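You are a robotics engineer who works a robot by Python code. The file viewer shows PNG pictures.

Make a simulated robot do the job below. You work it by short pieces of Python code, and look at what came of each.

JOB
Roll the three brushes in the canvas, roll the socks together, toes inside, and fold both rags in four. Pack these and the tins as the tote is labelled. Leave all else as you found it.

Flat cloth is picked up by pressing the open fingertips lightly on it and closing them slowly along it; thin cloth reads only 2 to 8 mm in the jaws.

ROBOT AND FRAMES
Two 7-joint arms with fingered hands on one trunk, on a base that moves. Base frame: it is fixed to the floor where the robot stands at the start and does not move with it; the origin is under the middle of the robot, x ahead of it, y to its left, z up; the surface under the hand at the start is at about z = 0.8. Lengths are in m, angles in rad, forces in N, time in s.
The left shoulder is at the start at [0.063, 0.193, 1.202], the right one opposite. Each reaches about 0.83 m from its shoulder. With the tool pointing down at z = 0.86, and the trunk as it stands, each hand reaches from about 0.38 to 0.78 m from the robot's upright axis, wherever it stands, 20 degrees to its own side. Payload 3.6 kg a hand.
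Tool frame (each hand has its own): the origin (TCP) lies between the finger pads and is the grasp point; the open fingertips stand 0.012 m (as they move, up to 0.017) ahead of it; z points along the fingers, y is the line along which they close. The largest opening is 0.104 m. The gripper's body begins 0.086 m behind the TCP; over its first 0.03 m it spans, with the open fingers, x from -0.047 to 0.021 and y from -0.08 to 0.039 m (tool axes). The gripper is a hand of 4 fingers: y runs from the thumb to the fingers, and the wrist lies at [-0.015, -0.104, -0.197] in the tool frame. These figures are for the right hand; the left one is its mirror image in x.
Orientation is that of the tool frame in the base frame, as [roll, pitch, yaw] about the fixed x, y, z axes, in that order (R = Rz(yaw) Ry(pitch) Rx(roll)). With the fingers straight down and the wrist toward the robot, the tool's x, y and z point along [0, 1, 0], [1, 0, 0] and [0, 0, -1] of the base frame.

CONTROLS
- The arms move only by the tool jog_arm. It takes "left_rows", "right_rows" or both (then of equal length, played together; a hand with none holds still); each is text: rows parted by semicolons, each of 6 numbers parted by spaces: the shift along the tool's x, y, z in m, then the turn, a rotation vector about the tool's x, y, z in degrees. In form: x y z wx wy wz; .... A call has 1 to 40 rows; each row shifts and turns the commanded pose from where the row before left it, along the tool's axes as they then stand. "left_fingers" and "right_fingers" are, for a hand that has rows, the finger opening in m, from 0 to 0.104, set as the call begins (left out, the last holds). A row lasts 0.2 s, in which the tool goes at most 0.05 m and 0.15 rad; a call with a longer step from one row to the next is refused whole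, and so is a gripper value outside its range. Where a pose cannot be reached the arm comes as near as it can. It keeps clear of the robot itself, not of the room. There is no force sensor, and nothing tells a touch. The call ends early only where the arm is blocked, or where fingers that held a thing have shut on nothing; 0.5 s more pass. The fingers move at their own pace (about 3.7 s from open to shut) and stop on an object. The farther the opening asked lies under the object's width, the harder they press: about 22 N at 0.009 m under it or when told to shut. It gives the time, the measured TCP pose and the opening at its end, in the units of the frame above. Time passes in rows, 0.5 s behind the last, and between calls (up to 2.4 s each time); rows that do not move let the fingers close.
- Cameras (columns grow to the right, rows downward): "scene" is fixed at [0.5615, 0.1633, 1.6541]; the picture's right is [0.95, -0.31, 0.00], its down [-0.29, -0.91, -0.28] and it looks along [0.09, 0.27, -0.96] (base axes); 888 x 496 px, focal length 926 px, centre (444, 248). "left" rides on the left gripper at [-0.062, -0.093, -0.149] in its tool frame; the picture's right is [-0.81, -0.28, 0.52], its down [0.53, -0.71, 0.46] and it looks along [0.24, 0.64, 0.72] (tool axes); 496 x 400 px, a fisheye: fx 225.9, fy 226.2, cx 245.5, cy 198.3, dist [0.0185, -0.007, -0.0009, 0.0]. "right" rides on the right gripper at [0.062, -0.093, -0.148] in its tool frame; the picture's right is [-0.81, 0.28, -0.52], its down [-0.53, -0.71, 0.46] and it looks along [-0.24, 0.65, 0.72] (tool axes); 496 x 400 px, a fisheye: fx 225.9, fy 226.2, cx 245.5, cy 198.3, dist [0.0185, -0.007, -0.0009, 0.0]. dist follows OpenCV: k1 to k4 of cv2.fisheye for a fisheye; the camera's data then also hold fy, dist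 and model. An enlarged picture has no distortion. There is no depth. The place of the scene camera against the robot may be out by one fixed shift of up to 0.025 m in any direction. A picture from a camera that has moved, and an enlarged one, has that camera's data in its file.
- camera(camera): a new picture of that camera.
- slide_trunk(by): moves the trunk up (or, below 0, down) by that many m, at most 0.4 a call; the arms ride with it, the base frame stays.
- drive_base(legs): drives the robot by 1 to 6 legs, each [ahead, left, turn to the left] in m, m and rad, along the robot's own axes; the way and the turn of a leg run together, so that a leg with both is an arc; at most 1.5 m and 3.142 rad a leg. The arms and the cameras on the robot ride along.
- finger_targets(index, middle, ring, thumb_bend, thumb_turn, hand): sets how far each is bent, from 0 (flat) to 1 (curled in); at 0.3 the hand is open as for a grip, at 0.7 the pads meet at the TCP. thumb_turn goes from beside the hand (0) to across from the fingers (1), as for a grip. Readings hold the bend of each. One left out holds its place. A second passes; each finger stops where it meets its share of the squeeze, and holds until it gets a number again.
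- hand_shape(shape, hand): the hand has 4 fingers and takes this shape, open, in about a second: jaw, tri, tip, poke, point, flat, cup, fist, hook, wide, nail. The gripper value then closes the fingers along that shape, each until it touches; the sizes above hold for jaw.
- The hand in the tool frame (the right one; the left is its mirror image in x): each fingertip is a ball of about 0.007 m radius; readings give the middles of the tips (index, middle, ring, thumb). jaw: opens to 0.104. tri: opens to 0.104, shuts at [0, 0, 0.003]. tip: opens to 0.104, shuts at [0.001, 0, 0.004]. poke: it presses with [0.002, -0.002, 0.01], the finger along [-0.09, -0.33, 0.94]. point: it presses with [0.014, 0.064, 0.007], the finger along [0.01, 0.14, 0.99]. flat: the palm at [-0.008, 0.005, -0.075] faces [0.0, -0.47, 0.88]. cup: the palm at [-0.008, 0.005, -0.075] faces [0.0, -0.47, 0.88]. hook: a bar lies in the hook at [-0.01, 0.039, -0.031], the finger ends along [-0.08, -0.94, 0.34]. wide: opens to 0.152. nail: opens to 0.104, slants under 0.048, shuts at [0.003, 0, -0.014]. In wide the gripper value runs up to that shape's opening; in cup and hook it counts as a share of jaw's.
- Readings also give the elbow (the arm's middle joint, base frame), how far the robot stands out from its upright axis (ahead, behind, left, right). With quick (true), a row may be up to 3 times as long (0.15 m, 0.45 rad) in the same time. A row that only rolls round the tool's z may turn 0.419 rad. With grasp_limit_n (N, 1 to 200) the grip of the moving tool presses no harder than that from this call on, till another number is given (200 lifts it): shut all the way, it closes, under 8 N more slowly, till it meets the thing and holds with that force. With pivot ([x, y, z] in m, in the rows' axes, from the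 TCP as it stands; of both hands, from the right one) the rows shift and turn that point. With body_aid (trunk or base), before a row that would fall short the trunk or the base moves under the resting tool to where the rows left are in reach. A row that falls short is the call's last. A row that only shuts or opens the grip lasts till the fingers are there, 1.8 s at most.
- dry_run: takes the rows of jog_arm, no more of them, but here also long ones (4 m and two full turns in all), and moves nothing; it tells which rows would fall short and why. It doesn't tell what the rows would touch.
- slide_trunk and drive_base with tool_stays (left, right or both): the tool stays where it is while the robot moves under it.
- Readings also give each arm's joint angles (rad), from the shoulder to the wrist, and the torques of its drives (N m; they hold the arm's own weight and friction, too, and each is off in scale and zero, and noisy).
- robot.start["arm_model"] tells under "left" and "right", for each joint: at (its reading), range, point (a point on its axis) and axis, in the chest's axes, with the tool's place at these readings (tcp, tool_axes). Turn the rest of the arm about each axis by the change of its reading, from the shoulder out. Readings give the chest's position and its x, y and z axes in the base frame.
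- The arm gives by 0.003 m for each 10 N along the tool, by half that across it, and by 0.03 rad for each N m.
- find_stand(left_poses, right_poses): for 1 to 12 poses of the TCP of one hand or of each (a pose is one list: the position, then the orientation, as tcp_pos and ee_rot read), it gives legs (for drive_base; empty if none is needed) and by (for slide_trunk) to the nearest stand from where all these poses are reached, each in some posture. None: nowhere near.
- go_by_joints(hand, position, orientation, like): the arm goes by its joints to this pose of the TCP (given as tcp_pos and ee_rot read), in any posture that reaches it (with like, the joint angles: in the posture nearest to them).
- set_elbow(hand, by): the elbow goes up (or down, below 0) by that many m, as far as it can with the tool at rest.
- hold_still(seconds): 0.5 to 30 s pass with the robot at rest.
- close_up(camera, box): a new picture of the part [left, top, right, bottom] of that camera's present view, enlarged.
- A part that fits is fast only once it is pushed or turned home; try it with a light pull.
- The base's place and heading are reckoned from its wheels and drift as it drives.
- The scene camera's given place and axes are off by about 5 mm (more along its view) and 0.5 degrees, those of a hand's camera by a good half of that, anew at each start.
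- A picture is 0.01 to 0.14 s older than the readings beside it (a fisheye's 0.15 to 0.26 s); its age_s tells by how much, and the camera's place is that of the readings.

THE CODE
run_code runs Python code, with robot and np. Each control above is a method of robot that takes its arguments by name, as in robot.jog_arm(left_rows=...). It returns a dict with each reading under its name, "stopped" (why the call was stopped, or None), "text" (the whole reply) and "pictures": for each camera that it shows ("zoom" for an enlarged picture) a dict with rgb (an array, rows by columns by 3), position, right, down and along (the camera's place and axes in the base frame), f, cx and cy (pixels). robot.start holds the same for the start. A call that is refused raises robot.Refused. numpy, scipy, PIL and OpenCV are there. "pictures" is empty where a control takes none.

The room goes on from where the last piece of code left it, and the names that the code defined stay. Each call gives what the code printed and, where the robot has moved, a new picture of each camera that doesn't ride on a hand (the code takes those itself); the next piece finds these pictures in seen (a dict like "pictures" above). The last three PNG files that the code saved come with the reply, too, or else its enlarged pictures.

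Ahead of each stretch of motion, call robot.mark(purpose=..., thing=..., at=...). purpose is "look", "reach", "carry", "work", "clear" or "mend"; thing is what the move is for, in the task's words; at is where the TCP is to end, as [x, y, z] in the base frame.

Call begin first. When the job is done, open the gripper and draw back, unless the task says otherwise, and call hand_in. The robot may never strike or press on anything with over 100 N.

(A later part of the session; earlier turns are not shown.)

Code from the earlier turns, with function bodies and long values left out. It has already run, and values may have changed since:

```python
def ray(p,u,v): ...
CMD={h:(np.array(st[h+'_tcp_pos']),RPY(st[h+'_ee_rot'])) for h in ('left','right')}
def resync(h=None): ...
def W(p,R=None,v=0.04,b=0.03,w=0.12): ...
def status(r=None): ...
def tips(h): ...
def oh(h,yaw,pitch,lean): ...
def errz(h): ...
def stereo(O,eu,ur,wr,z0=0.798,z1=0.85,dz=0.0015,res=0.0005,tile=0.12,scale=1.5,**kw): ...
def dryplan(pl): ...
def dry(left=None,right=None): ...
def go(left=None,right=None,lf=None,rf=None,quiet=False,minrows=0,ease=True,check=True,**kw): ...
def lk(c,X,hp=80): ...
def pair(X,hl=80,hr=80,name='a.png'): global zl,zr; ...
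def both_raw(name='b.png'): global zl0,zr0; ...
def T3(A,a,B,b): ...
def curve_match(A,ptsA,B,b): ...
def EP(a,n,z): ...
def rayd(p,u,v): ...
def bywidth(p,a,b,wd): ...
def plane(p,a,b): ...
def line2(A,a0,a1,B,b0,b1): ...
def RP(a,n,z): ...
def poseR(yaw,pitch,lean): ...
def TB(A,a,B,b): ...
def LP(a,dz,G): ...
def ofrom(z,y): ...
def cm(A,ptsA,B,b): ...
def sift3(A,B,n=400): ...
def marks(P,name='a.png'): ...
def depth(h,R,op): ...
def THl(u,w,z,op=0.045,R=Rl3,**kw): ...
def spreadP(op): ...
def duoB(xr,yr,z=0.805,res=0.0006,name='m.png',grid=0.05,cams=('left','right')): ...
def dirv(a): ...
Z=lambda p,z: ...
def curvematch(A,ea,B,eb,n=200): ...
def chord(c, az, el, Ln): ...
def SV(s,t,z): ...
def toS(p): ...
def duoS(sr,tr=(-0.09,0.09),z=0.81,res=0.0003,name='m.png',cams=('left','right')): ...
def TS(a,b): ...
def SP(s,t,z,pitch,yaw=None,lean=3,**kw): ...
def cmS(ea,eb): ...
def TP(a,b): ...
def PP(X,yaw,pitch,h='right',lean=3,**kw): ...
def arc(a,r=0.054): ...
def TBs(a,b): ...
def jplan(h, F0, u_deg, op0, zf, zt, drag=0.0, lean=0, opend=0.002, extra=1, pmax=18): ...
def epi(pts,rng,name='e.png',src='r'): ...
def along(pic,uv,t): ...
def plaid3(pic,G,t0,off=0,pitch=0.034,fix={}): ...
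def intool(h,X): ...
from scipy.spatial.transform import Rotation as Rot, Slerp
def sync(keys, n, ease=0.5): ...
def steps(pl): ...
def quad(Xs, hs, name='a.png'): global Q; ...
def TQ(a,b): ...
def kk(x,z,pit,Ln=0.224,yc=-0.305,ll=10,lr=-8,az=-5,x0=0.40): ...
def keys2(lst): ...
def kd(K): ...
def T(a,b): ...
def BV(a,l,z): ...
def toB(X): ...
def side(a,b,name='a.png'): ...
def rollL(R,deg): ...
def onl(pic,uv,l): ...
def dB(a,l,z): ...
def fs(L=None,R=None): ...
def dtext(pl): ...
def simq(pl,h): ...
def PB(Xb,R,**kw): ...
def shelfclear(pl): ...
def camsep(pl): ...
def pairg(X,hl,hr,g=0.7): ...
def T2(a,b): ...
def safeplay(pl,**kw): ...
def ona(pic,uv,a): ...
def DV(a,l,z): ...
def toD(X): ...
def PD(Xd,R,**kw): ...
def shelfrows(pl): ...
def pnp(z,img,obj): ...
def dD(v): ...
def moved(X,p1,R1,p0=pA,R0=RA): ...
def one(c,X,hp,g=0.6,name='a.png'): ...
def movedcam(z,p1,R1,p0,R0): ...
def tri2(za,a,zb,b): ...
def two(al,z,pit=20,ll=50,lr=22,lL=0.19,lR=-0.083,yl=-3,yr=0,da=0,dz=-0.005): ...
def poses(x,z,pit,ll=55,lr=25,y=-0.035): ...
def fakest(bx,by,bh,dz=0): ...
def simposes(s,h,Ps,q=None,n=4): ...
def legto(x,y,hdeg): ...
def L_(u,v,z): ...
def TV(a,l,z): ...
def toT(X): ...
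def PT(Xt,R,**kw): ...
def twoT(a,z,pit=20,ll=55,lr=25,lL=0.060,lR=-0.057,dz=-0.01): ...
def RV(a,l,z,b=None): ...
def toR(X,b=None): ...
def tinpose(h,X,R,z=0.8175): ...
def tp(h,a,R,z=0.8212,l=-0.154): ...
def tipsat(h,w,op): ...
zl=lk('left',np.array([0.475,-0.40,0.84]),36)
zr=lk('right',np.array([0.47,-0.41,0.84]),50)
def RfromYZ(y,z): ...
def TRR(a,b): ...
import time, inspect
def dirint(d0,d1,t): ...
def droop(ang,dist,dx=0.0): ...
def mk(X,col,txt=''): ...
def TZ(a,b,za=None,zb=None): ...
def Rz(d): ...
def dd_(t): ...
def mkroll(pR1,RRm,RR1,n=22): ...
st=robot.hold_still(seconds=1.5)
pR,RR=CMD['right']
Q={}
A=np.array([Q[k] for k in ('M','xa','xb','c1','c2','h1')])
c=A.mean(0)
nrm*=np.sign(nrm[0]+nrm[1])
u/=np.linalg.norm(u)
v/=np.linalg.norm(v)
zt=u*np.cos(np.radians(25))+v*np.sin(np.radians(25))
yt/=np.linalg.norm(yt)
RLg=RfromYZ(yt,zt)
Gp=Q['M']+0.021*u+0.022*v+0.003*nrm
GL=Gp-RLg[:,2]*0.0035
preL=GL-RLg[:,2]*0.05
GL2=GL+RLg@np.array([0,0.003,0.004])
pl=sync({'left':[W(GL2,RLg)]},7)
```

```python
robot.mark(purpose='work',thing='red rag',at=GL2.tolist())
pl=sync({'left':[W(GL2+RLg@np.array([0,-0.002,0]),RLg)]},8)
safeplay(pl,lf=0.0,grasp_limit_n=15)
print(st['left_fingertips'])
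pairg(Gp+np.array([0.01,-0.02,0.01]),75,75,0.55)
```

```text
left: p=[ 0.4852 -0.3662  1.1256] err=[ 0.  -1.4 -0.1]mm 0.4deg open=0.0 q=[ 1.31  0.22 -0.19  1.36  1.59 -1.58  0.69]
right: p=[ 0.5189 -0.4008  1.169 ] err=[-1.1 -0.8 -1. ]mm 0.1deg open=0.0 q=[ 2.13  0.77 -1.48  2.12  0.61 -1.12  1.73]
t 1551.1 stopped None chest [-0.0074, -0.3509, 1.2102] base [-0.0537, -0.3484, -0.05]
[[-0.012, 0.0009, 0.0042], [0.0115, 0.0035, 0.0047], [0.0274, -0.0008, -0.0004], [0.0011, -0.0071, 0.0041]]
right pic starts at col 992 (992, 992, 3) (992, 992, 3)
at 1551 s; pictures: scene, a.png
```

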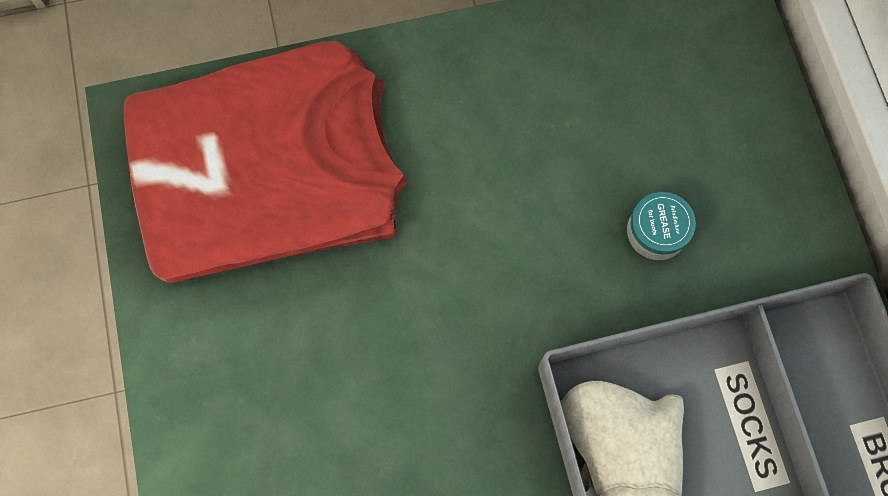

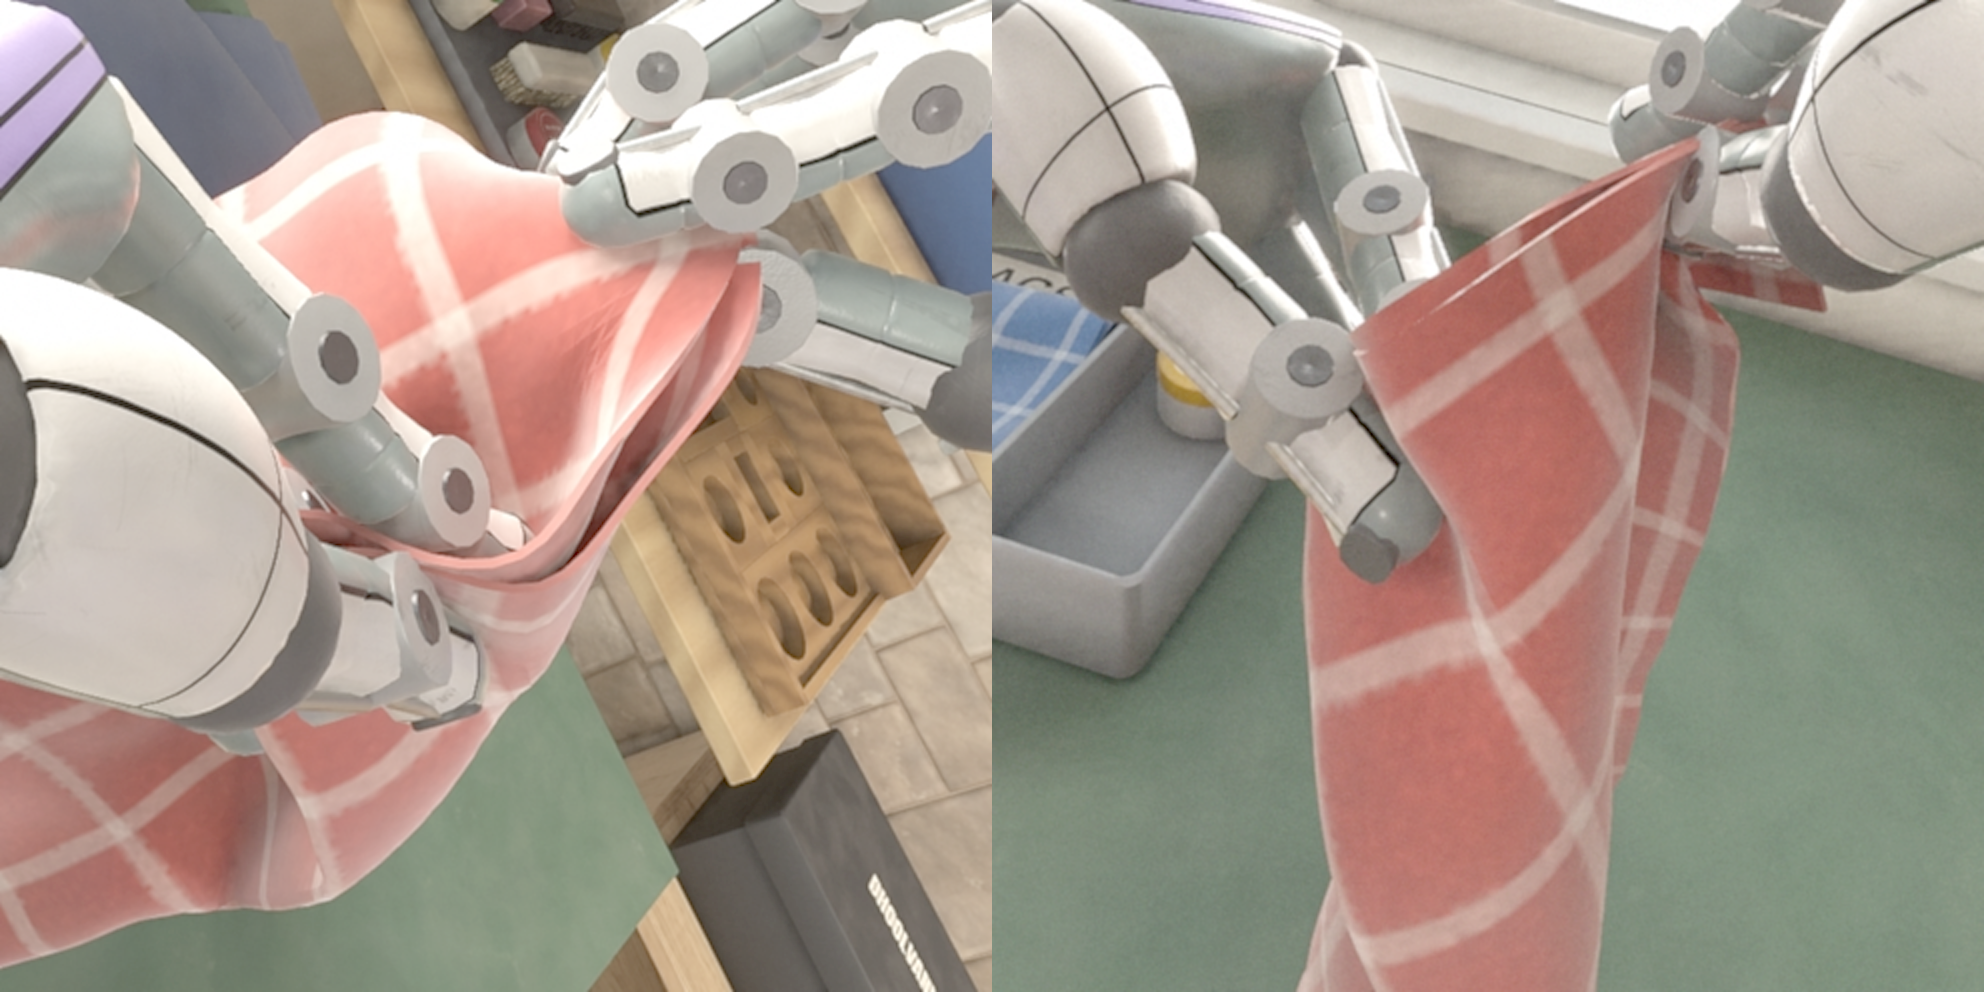

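```python
pL,RL=CMD['left']; pR,RR=CMD['right']
d0=pL-pR; d1=Rz(-3)@np.array([0,0.084,-0.006]); print(np.linalg.norm(d0))
pR1=np.array([0.54,-0.415,1.15]); RR1=oh('right',-3,28,24); RL1=oh('left',-3,28,27)
sL=Slerp([0,1],Rot.from_matrix([RL,RL1])); sR=Slerp([0,1],Rot.from_matrix([RR,RR1]))
n=15; ts=np.arange(1,n+1)/n; ts=0.4*ts+0.6*(0.5-0.5*np.cos(np.pi*ts))
pl={'right':[(pR+(pR1-pR)*t,sR(t).as_matrix()) for t in ts],'left':[(pR+(pR1-pR)*t+dirint(d0,d1,t),sL(t).as_matrix()) for t in ts]}
steps(pl); print(dtext(pl)); print('camsep',camsep(pl),shelfrows(pl).min())
print(simq(pl,'left').round(2)[[5,10,-1]]); print(simq(pl,'right').round(2)[[-1]])
robot.mark(purpose='carry',thing='red rag',at=pl['left'][-1][0].tolist())
if camsep(pl)>0.092 and safeplay(pl):
    both_raw()
    pairg((CMD['left'][0]+CMD['right'][0])/2-np.array([0,0,0.07]),120,120,0.55)
```

```text
0.06641792769530999
right max step 0.0029 max rot 0.007
left max step 0.0067 max rot 0.117
dist [0.067 0.068 0.069 0.07  0.071 0.073 0.075 0.076 0.078 0.079 0.081 0.082 0.083 0.084 0.084]
['every row is in reach']
camsep 0.10011481024872274 0.203
[[ 1.28  0.34 -0.24  1.67  1.29 -1.45  0.72  0.    0.  ]
 [ 1.29  0.41 -0.36  1.95  0.8  -1.37  0.8   0.    0.  ]
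 [ 1.3   0.4  -0.46  2.03  0.5  -1.35  0.83  0.    0.  ]]
[[ 2.12  0.79 -1.52  2.03  0.63 -0.98  1.6   0.    0.  ]]
left: p=[ 0.543  -0.3342  1.1439] err=[-1.4 -3.1 -0.1]mm 0.1deg open=0.0 q=[ 1.31  0.4  -0.48  2.04  0.5  -1.35  0.85]
right: p=[ 0.5384 -0.4132  1.1495] err=[-1.6  1.8 -0.5]mm 0.3deg open=0.0 q=[ 2.1   0.79 -1.51  2.04  0.62 -0.99  1.6 ]
t 1554.9 stopped None chest [-0.0074, -0.3509, 1.2102] base [-0.0537, -0.3484, -0.05]
right pic starts at col 992 (992, 992, 3) (992, 992, 3)
at 1556 s; pictures: scene, b.png, a.png
```

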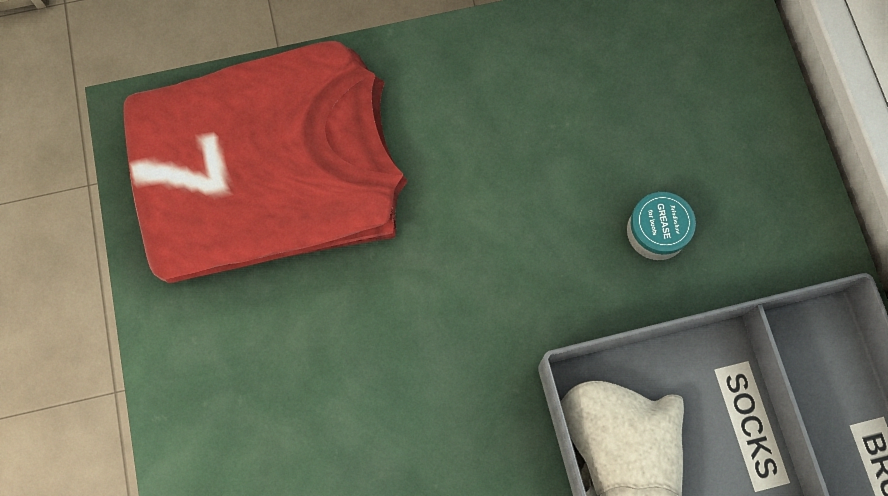

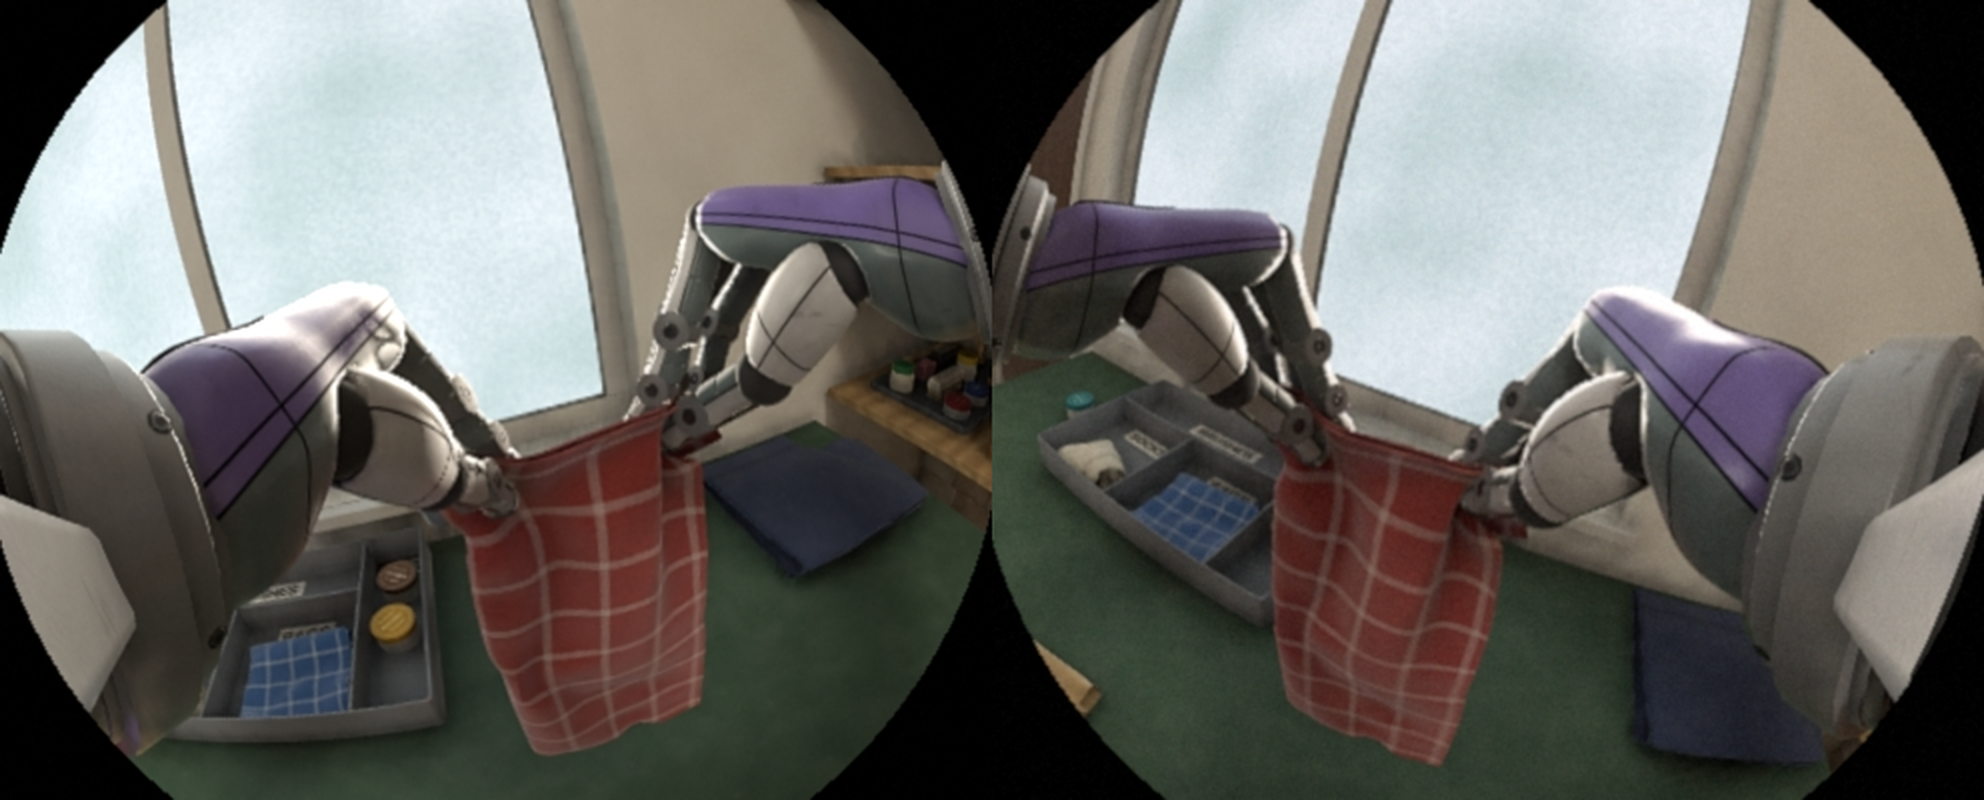

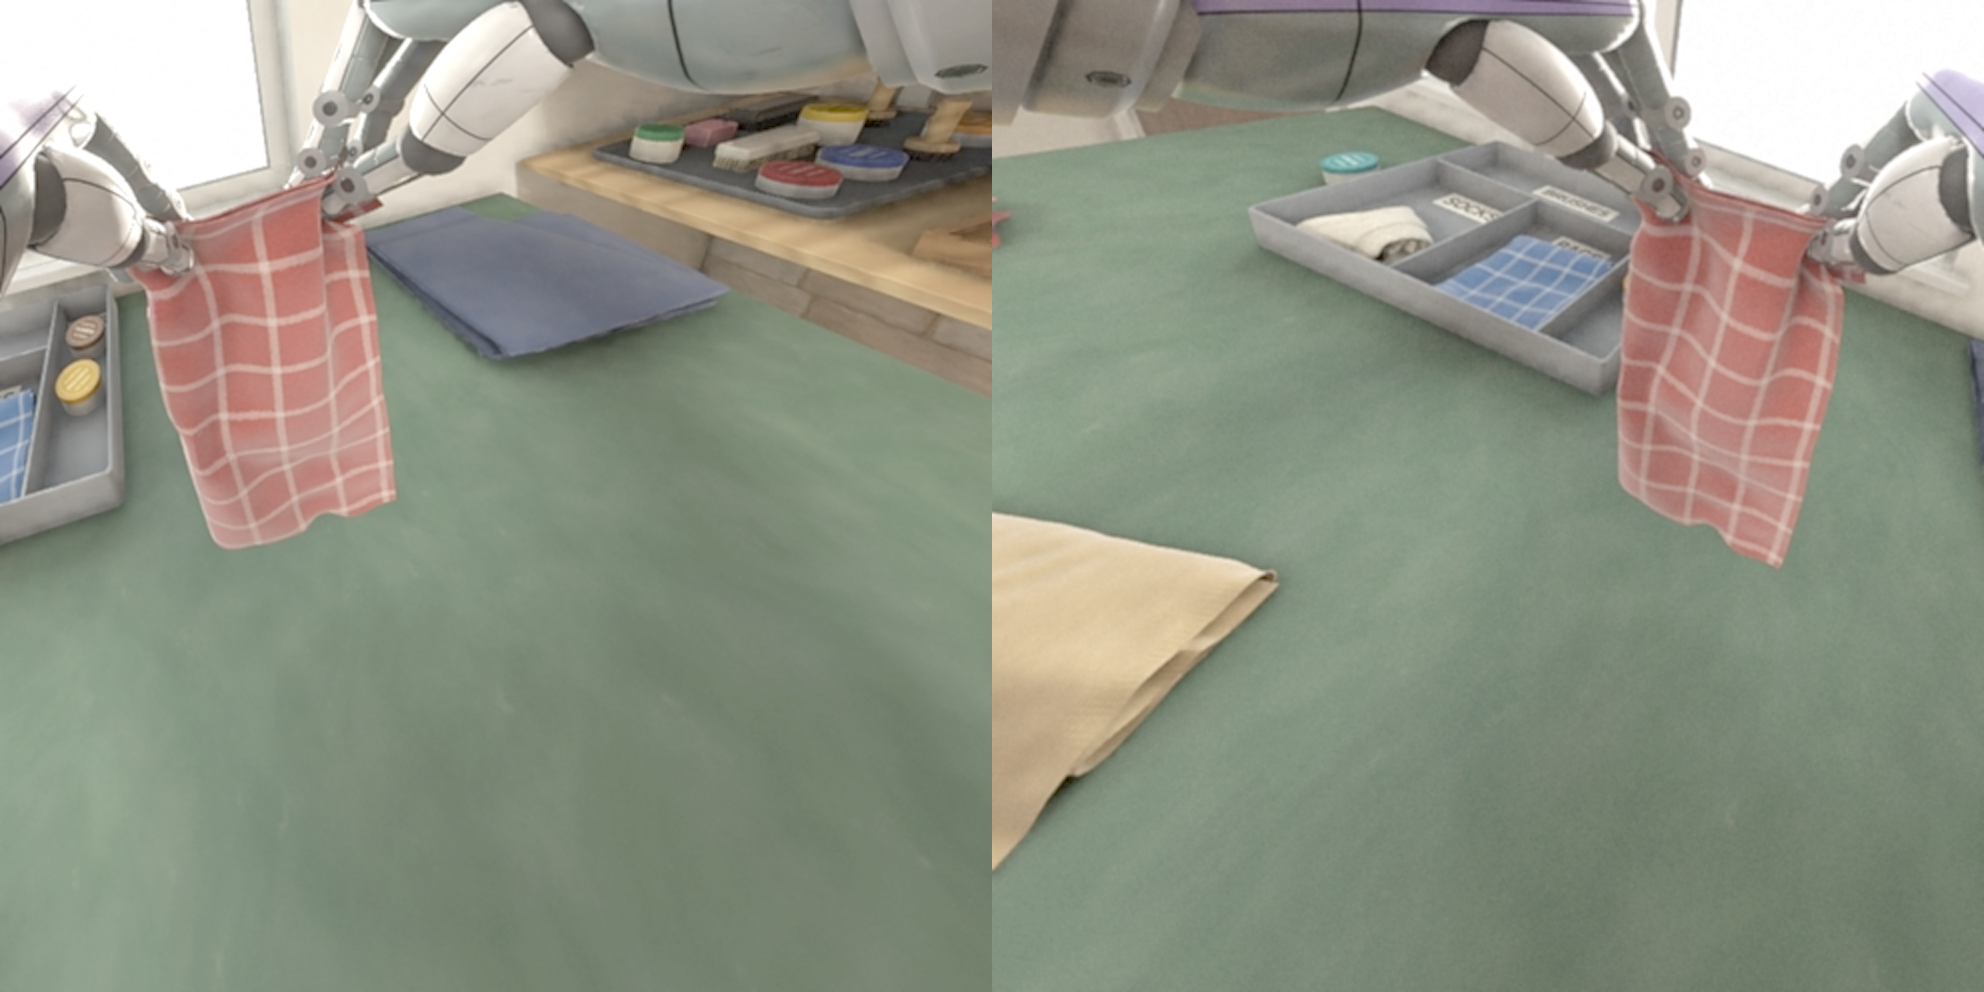

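```python
mid=(CMD['left'][0]+CMD['right'][0])/2
pairg(mid+np.array([0,0,-0.19]),45,45,0.55)
```

```text
right pic starts at col 992 (992, 992, 3) (992, 992, 3)
at 1556 s; pictures: a.png
```

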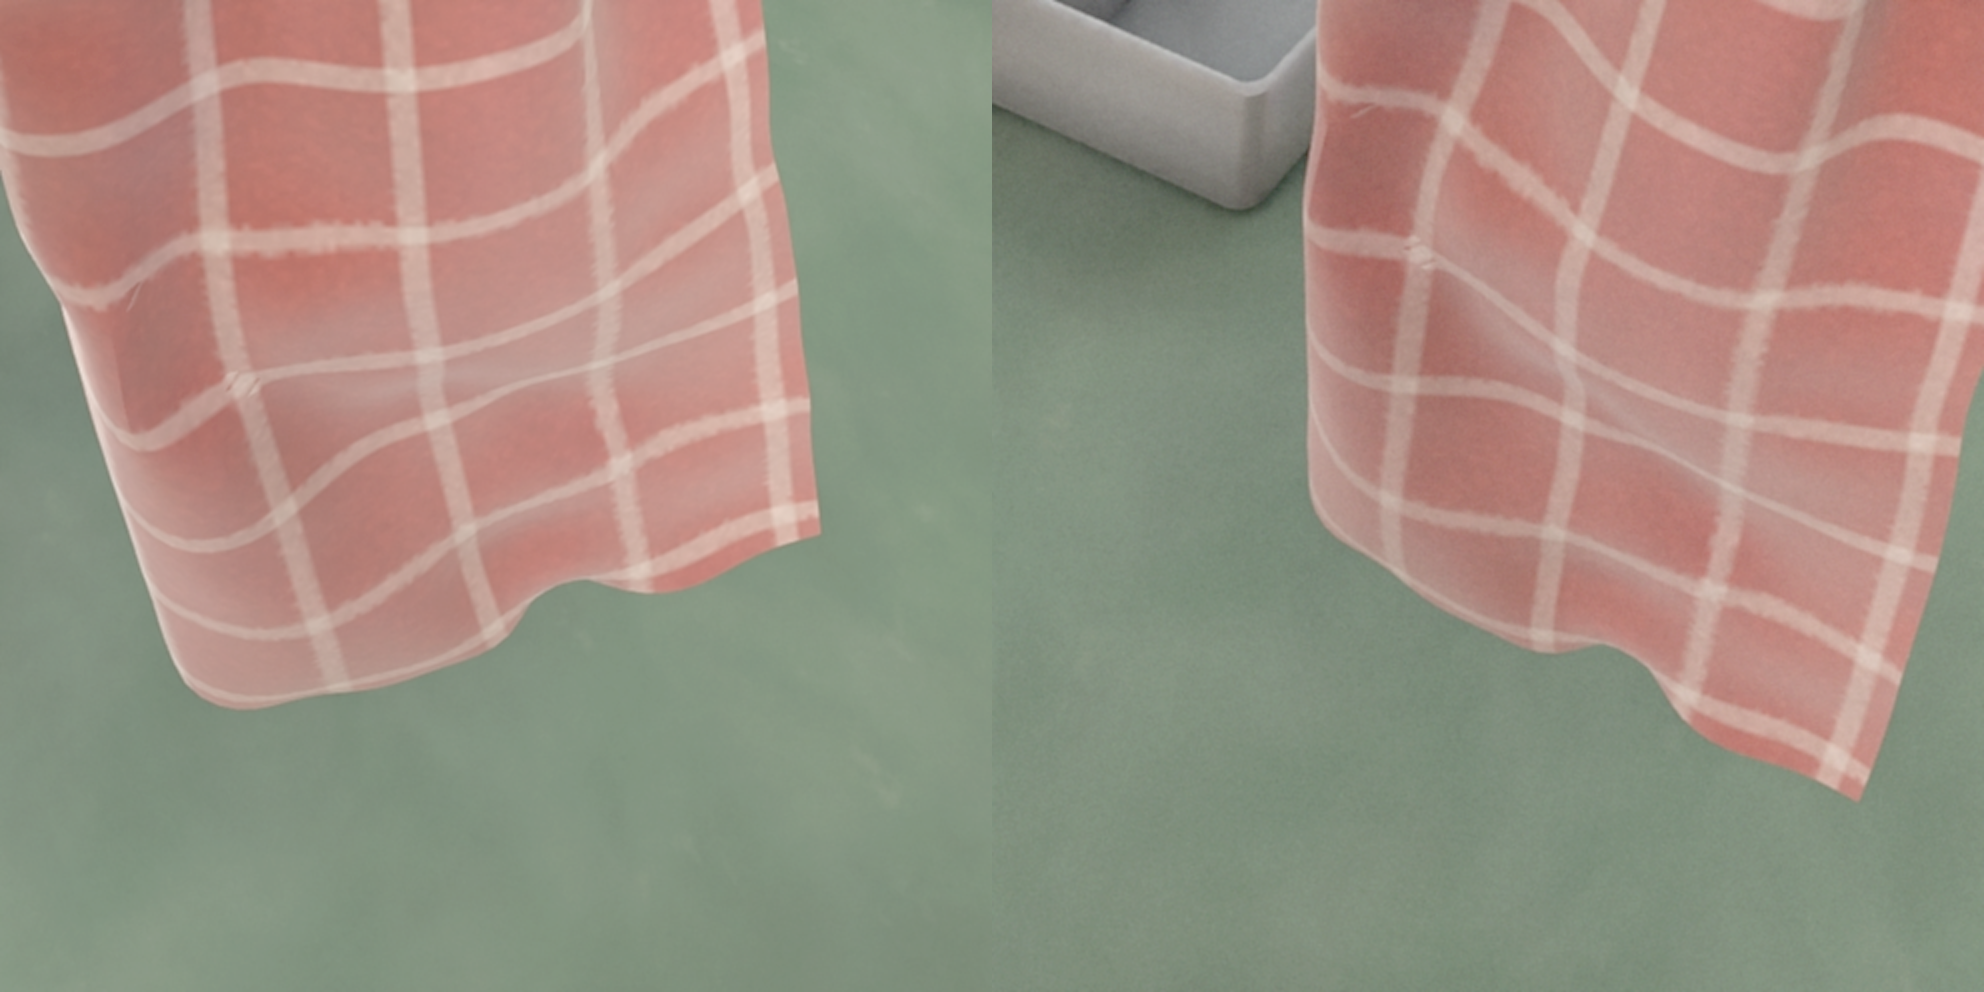

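```python
Ll=[[(207,88),(400,80),(585,28),(735,55)],[(215,240),(412,236),(595,170),(752,185)],[(243,383),(428,355),(607,290),(765,298)],[(285,512),(435,415),(600,365),(773,408)],[(320,628),(467,530),(620,465),(784,515)],[(335,688),(493,632),(638,573),(820,535)]]
Rr=[[None,(1627,97),(1805,160),None],[(1452,118),(1580,238),(1760,300),(1955,310)],[(1420,252),(1567,355),(1740,420),(1920,442)],[(1402,385),(1572,415),(1735,490),(1895,555)],[(1390,503),(1553,533),(1710,592),(1868,657)],[(1395,572),(1542,638),(1688,700),(1860,800)]]
for a,b in zip(Ll,Rr):
    out=[]
    for x,y in zip(a,b):
        if y is None: continue
        X,e=TBs(x,y); out.append((((Rz(3)@(X-mid))*1000).round().astype(int).tolist(),int(e[0]*1e4)))
    print(out)
X,e=TBs((784,515),(1835,757)); print((Rz(3)@(X-mid)).round(3),e)
```

```text
[([-9, -1, -98], 0), ([-10, -32, -97], 10)]
[([0, 33, -131], 2), ([-11, 2, -132], 2), ([-12, -31, -130], 2), ([-4, -63, -142], 99)]
[([-2, 34, -165], 2), ([-7, 1, -170], 2), ([-8, -34, -167], 1), ([-3, -66, -178], 83)]
[([-6, 32, -200], 2), ([0, -1, -199], 1), ([1, -36, -204], 2), ([0, -69, -219], 81)]
[([-7, 31, -237], 2), ([-3, -3, -233], 1), ([-2, -37, -234], 0), ([0, -72, -257], 83)]
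[([-2, 30, -271], 1), ([-2, -5, -272], 2), ([-2, -39, -273], 0), ([-5, -81, -279], 4)]
[-0.004 -0.073 -0.268] [0.0002 0.0002]
at 1556 s; pictures: none, as the robot has not moved
```

```python
pL,RL=CMD['left']; pR,RR=CMD['right']
back=Rz(-3)@np.array([-0.075,0.008,0.0]); ease_=Rz(-3)@np.array([0,0.0035,0])
pl=sync({'left':[W(pL+back-ease_,RL)],'right':[W(pR+back+ease_,RR)]},7,ease=0.9)
print(camsep(pl),simq(pl,'left').round(2)[-1],simq(pl,'right').round(2)[-1])
robot.mark(purpose='carry',thing='red rag',at=TV(-0.125,0.045,1.144).tolist())
if safeplay(pl):
    st=robot.drive_base(legs=[legto(0.112,0.009,-3.2)]); print(st['stopped']); resync(); status()
    print(toT(CMD['left'][0]),toT(CMD['right'][0]))
    both_raw()
```

```text
0.09312649378376324 [ 1.22  0.47 -0.44  2.33  0.51 -1.52  0.95  0.    0.  ] [ 2.12  0.83 -1.49  2.31  0.6  -1.2   1.73  0.    0.  ]
left: p=[ 0.4702 -0.324   1.144 ] err=[ 0.5 -1.3  0. ]mm 0.1deg open=0.0 q=[ 1.22  0.46 -0.44  2.33  0.5  -1.52  0.95]
right: p=[ 0.465  -0.4002  1.1485] err=[-0.7 -0.6 -1.5]mm 0.3deg open=0.0 q=[ 2.12  0.83 -1.49  2.31  0.59 -1.2   1.74]
t 1557.4 stopped None chest [-0.0072, -0.3509, 1.2095] base [-0.0537, -0.3484, -0.05]
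None
left: p=[0.6402 0.0373 1.1441] err=[0. 0. 0.]mm 0.0deg open=0.0 q=[ 1.22  0.46 -0.44  2.33  0.5  -1.52  0.95]
right: p=[ 0.6348 -0.0389  1.1489] err=[0. 0. 0.]mm 0.0deg open=0.0 q=[ 2.12  0.83 -1.49  2.31  0.59 -1.19  1.74]
t 1561.3 stopped None chest [0.1632, 0.0146, 1.2095] base [0.1184, 0.0152, -0.062]
[-0.1274  0.0687  1.1441] [-0.127  -0.0077  1.1489]
at 1562 s; pictures: scene, b.png
```

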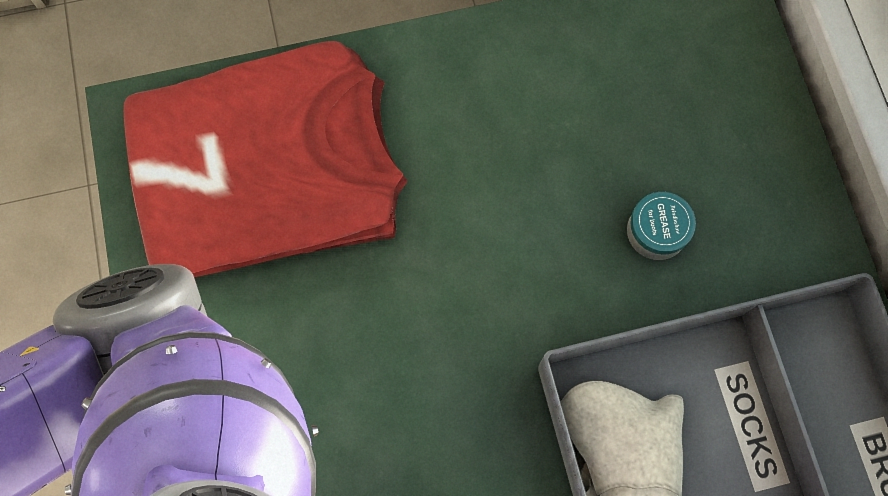

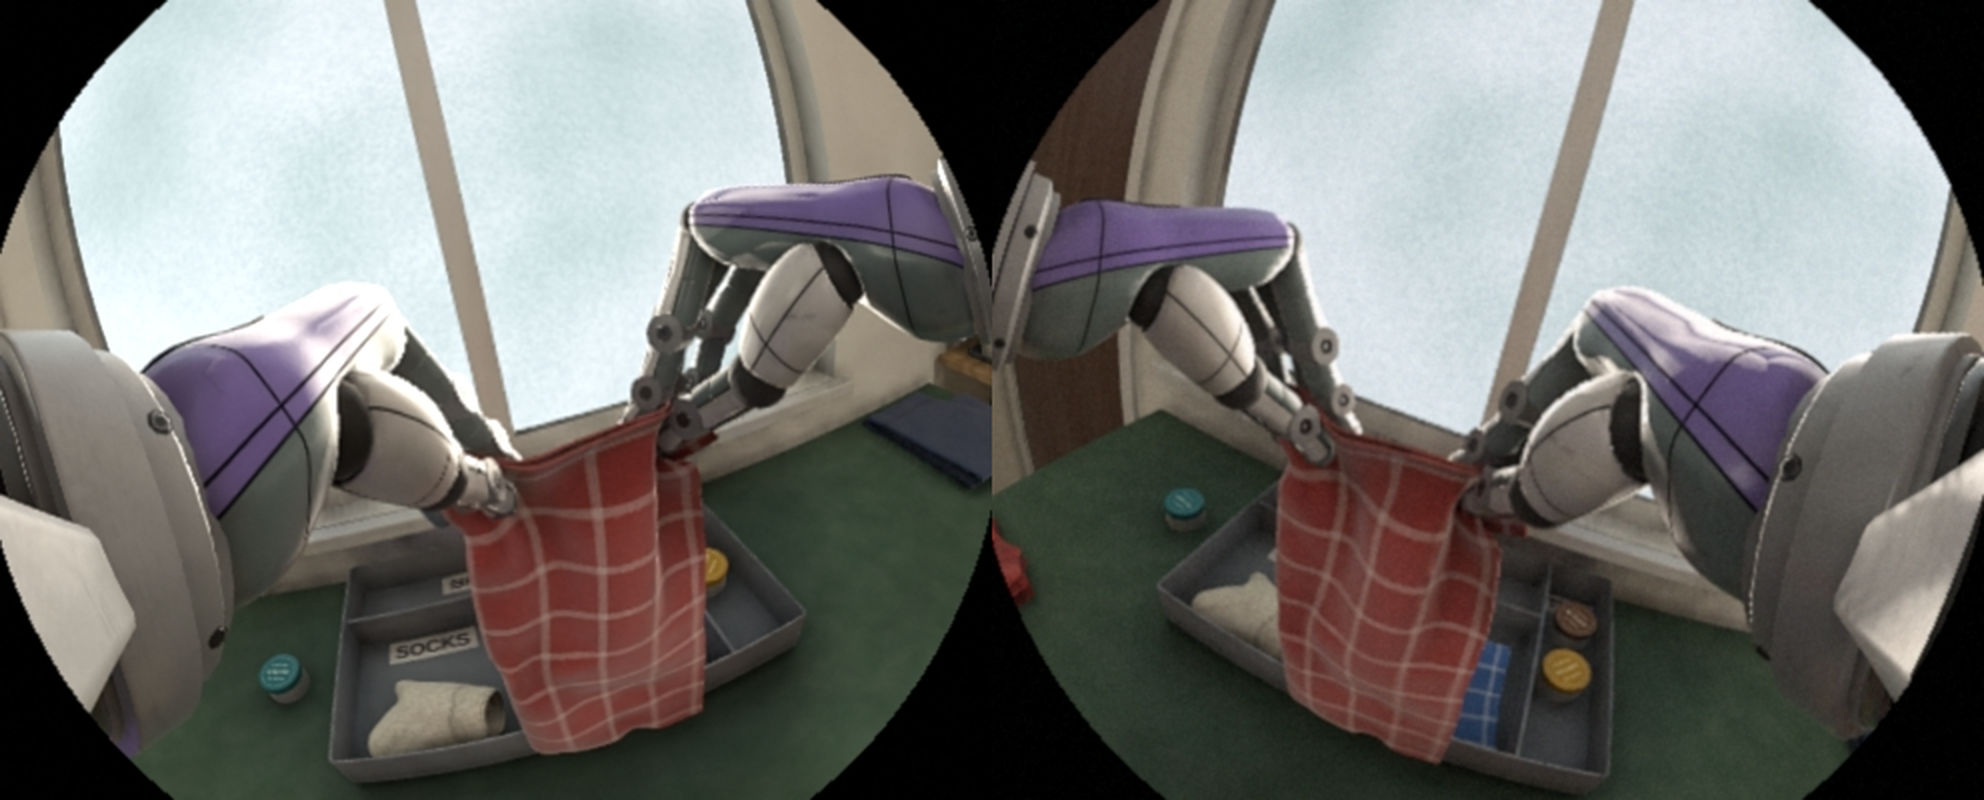

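```python
pairg(TV(0.0,-0.15,0.84),55,55,0.5); zlR,zrR=zl,zr
import shutil; shutil.copy('a.png','b.png')
pairg(TV(-0.02,0.22,0.84),55,55,0.5)
```

```text
right pic starts at col 992 (992, 992, 3) (992, 992, 3)
right pic starts at col 992 (992, 992, 3) (992, 992, 3)
at 1562 s; pictures: b.png, a.png
```

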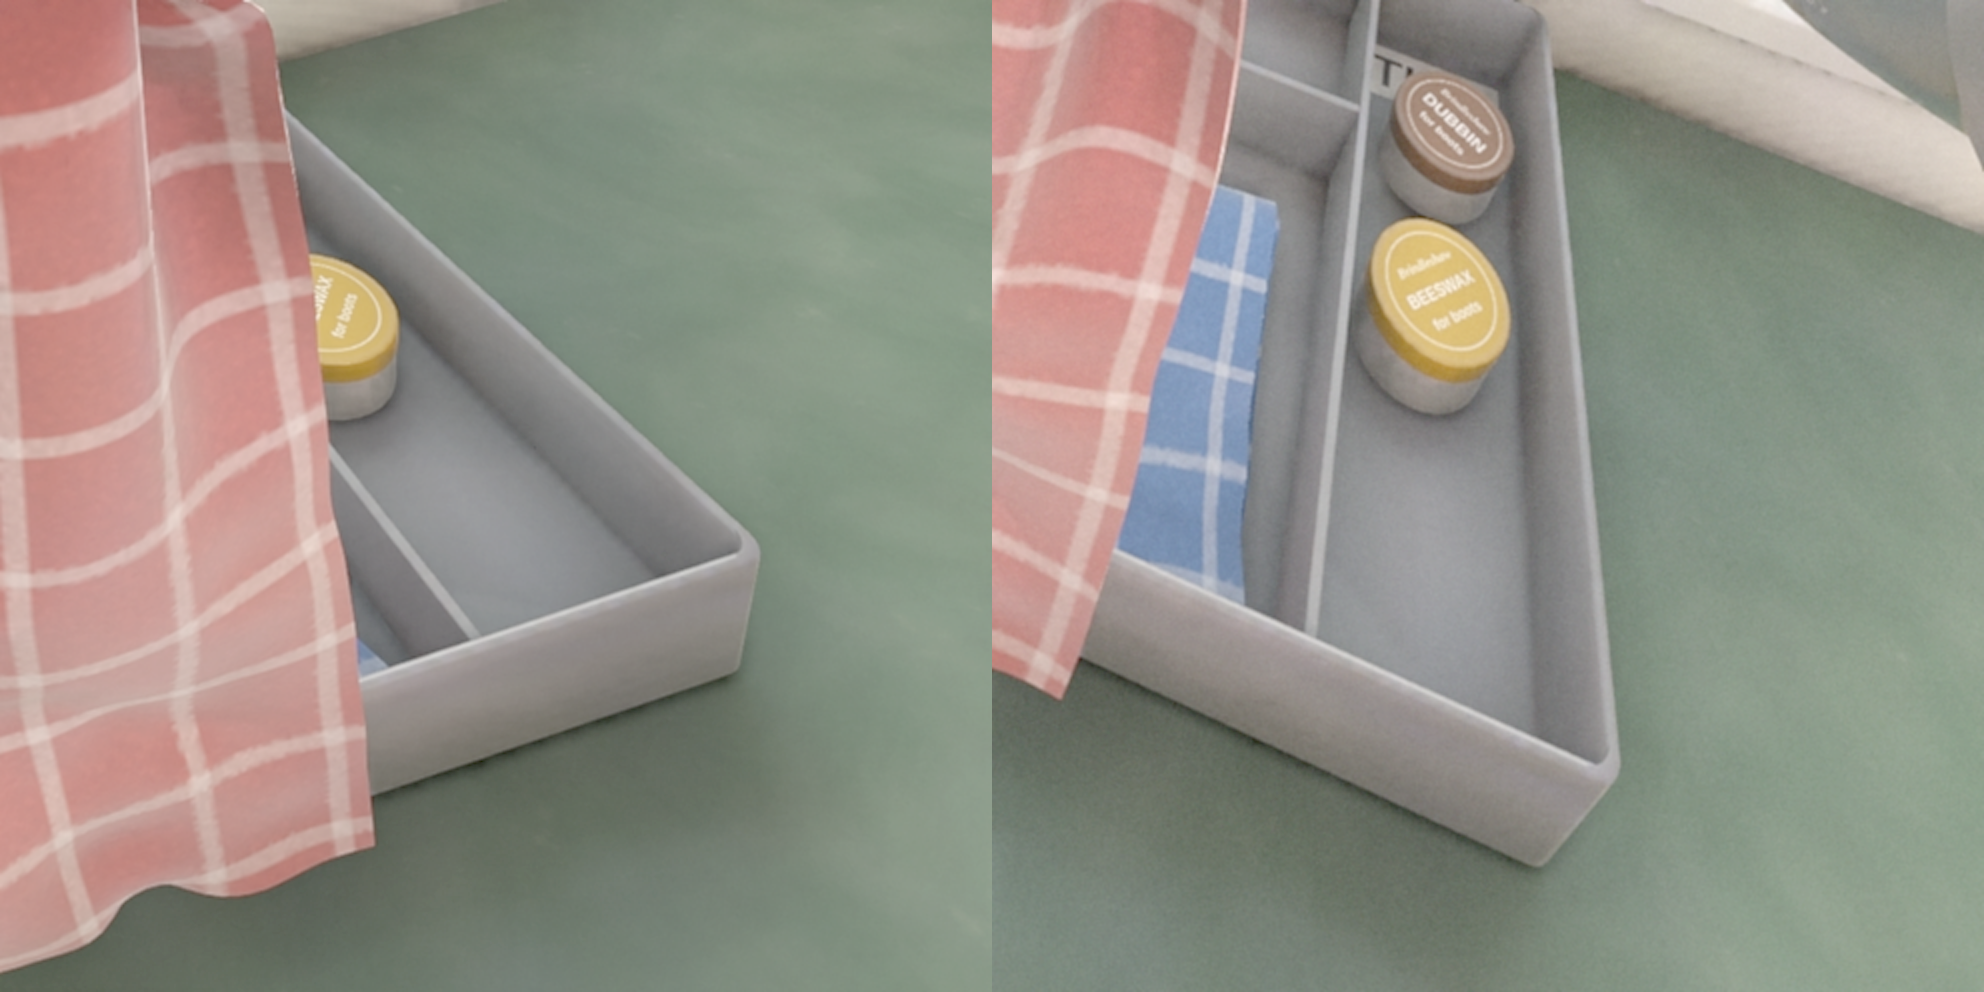

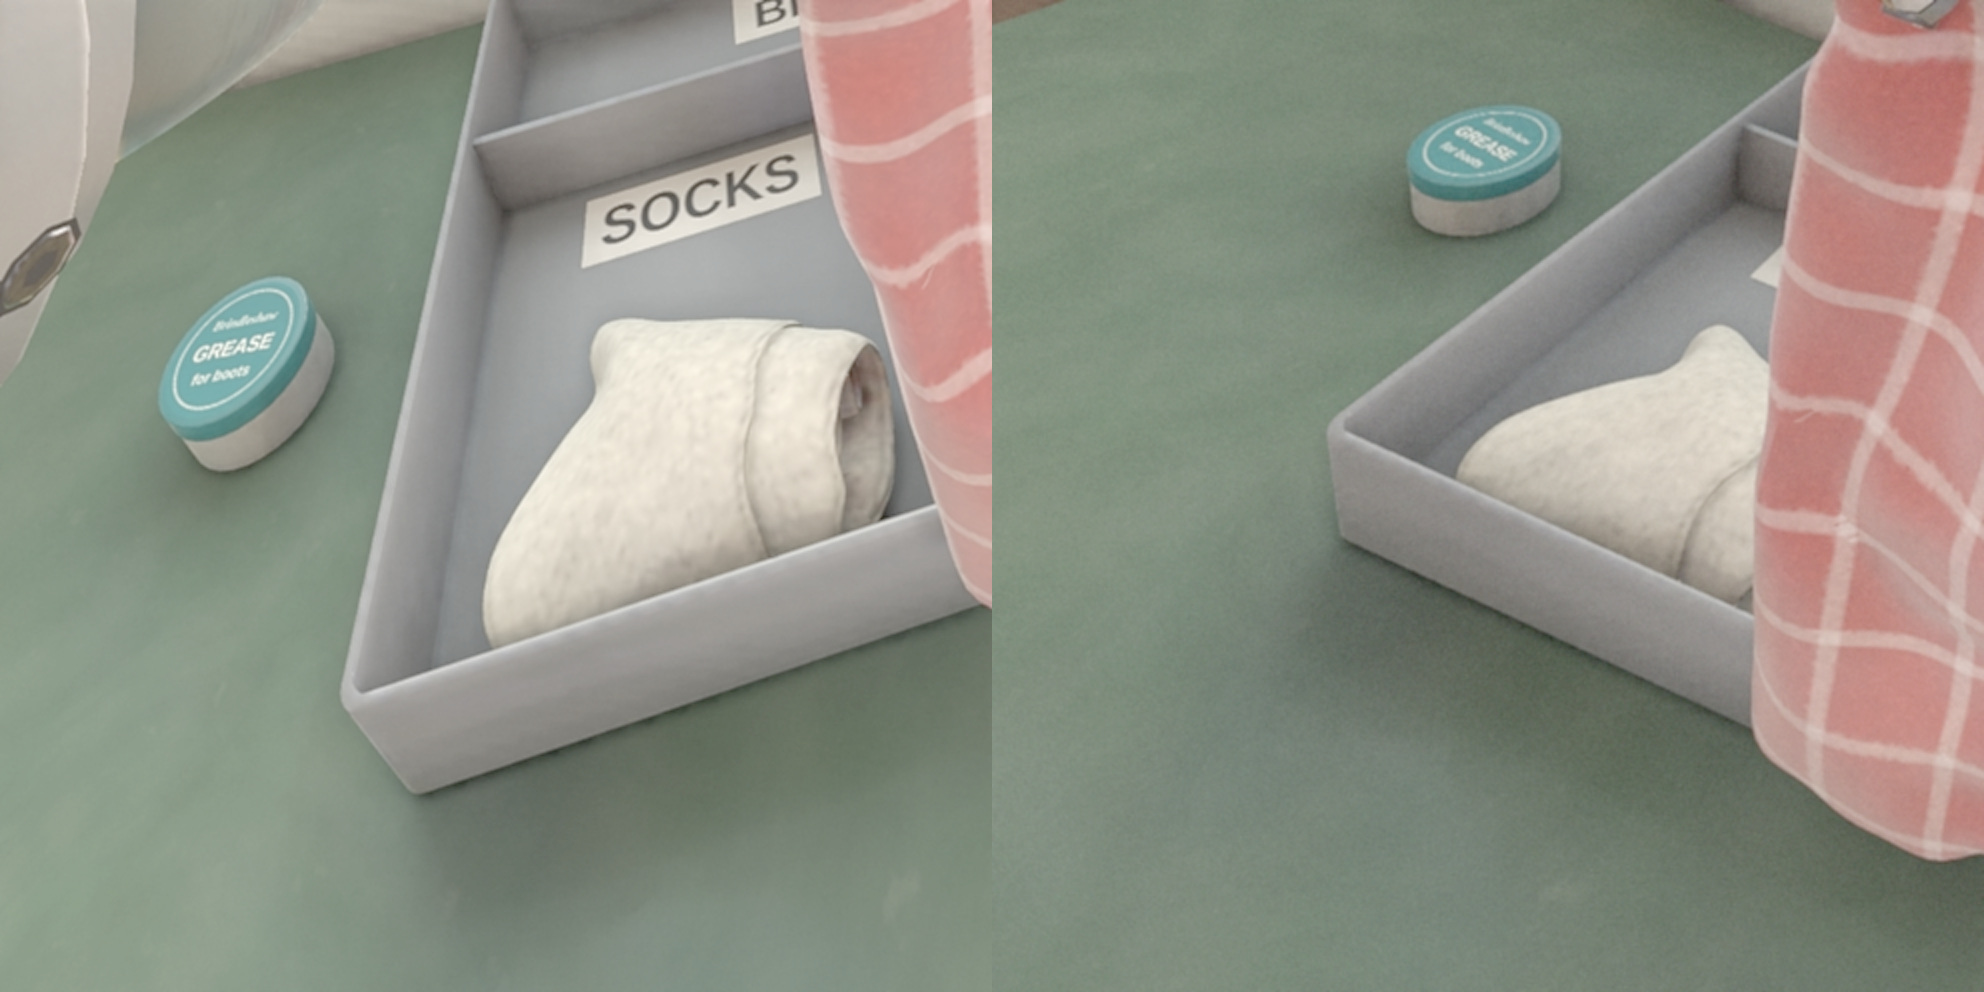

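```python
def onz(z,uv,zz,off=0):
    d=ray(z,(uv[0]-off)/2,uv[1]/2); c=np.array(z['position']); return c+d*(zz-c[2])/d[2]
for nm,za,a,zb,b in [('near-right inner',zlR,(740,546),zrR,(1600,762)),('div near',zlR,(476,637),zrR,(1310,633)),('near-left inner',zl,(360,690),zr,(1347,428)),('div far-left',zl,(477,141),zr,(1746,127))]:
    X,e=tri2(za,(a[0]/2,a[1]/2),zb,((b[0]-992)/2,b[1]/2)); print(nm,toT(X),round(e,4),'| plane',toT(onz(za,a,0.851)),toT(onz(zb,b,0.851,992)))
for nm,b,zz in [('div junction',(1360,108),0.848),('div end',(1243,65),0.848),('blue far right',(1277,203),0.82),('blue near right',(1243,598),0.815),('beeswax',(1440,292),0.838),('dubbin',(1455,122),0.838)]:
    print(nm,toT(onz(zrR,b,zz,992)))
print('grease',onz(zl,(233,350),0.834),onz(zr,(1484,146),0.834,992))
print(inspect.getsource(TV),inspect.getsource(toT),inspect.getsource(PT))
```

```text
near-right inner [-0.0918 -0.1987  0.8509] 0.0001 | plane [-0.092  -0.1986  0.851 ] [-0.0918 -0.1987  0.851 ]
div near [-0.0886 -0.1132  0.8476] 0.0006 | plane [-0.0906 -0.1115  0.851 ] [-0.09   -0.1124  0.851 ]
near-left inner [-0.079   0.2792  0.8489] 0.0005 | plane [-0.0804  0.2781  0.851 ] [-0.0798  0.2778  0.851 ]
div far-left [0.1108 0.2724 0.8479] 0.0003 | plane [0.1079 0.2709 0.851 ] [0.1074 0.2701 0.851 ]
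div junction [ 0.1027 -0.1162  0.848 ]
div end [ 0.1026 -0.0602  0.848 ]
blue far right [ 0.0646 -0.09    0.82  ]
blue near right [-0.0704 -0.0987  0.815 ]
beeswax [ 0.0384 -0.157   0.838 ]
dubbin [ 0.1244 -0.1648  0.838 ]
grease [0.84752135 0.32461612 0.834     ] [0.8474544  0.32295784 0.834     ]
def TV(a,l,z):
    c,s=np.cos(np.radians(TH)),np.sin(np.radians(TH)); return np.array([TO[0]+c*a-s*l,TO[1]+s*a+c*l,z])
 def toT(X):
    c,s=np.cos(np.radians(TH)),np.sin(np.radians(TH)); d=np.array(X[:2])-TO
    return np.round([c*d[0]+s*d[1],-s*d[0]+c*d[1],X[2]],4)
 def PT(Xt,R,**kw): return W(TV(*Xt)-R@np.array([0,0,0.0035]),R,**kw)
at 1562 s; pictures: none, as the robot has not moved
```

```python
TO=TV(0.008,-0.014,0)[:2]; TH=-5.85
def two2(a,z,pit=28,lm=0.004,ll=27,lr=24,half=0.0385):
    return W(TV(a,lm+half,z-0.0025),oh('left',TH,pit,ll)),W(TV(a,lm-half,z+0.0025),oh('right',TH,pit,lr))
def path2(keys,n,ease=0.6,**kw):
    ks=[two2(*k,**kw) for k in keys]
    return sync({'left':[k[0] for k in ks],'right':[k[1] for k in ks]},n,ease)
print(toT(CMD['left'][0]),toT(CMD['right'][0]))
pl=path2([(-0.125,1.110),(-0.07,1.103),(-0.015,1.082),(0.03,1.045)],24)
steps(pl); print(camsep(pl)); print(simq(pl,'left').round(2)[[5,-1]],simq(pl,'right').round(2)[[5,-1]])
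robot.mark(purpose='work',thing='red rag',at=pl['left'][-1][0].tolist())
if safeplay(pl):
    both_raw()
    pairg(TV(-0.04,0,0.86),70,70,0.55)
```

```text
[-0.1375  0.0793  1.1441] [-0.1351  0.0029  1.1489]
left max step 0.015 max rot 0.008
right max step 0.0152 max rot 0.007
dist [0.077 0.077 0.077 0.077 0.077 0.077 0.077 0.077 0.077 0.077 0.077 0.077 0.077 0.077 0.077 0.077 0.077 0.077 0.077 0.077 0.077 0.077 0.077 0.077]
0.09249155856471786
[[ 1.17  0.41 -0.53  2.28  0.4  -1.43  0.95  0.    0.  ]
 [ 1.28  0.29 -0.6   1.57  0.44 -0.91  0.7   0.    0.  ]] [[ 2.05  0.93 -1.53  2.34  0.49 -1.13  1.74  0.    0.  ]
 [ 1.92  0.72 -1.59  1.67  0.42 -0.7   1.62  0.    0.  ]]
left: p=[ 0.8036 -0.0152  1.0421] err=[ 0.5  1.2 -0.4]mm 0.4deg open=0.0 q=[ 1.28  0.28 -0.6   1.57  0.44 -0.92  0.7 ]
right: p=[ 0.7957 -0.0914  1.0472] err=[ 0.5  1.6 -0.3]mm 0.2deg open=0.0 q=[ 1.92  0.72 -1.6   1.68  0.41 -0.7   1.63]
t 1567.9 stopped None chest [0.164, 0.0154, 1.2089] base [0.1186, 0.0155, -0.062]
right pic starts at col 992 (992, 992, 3) (992, 992, 3)
at 1568 s; pictures: scene, b.png, a.png
```

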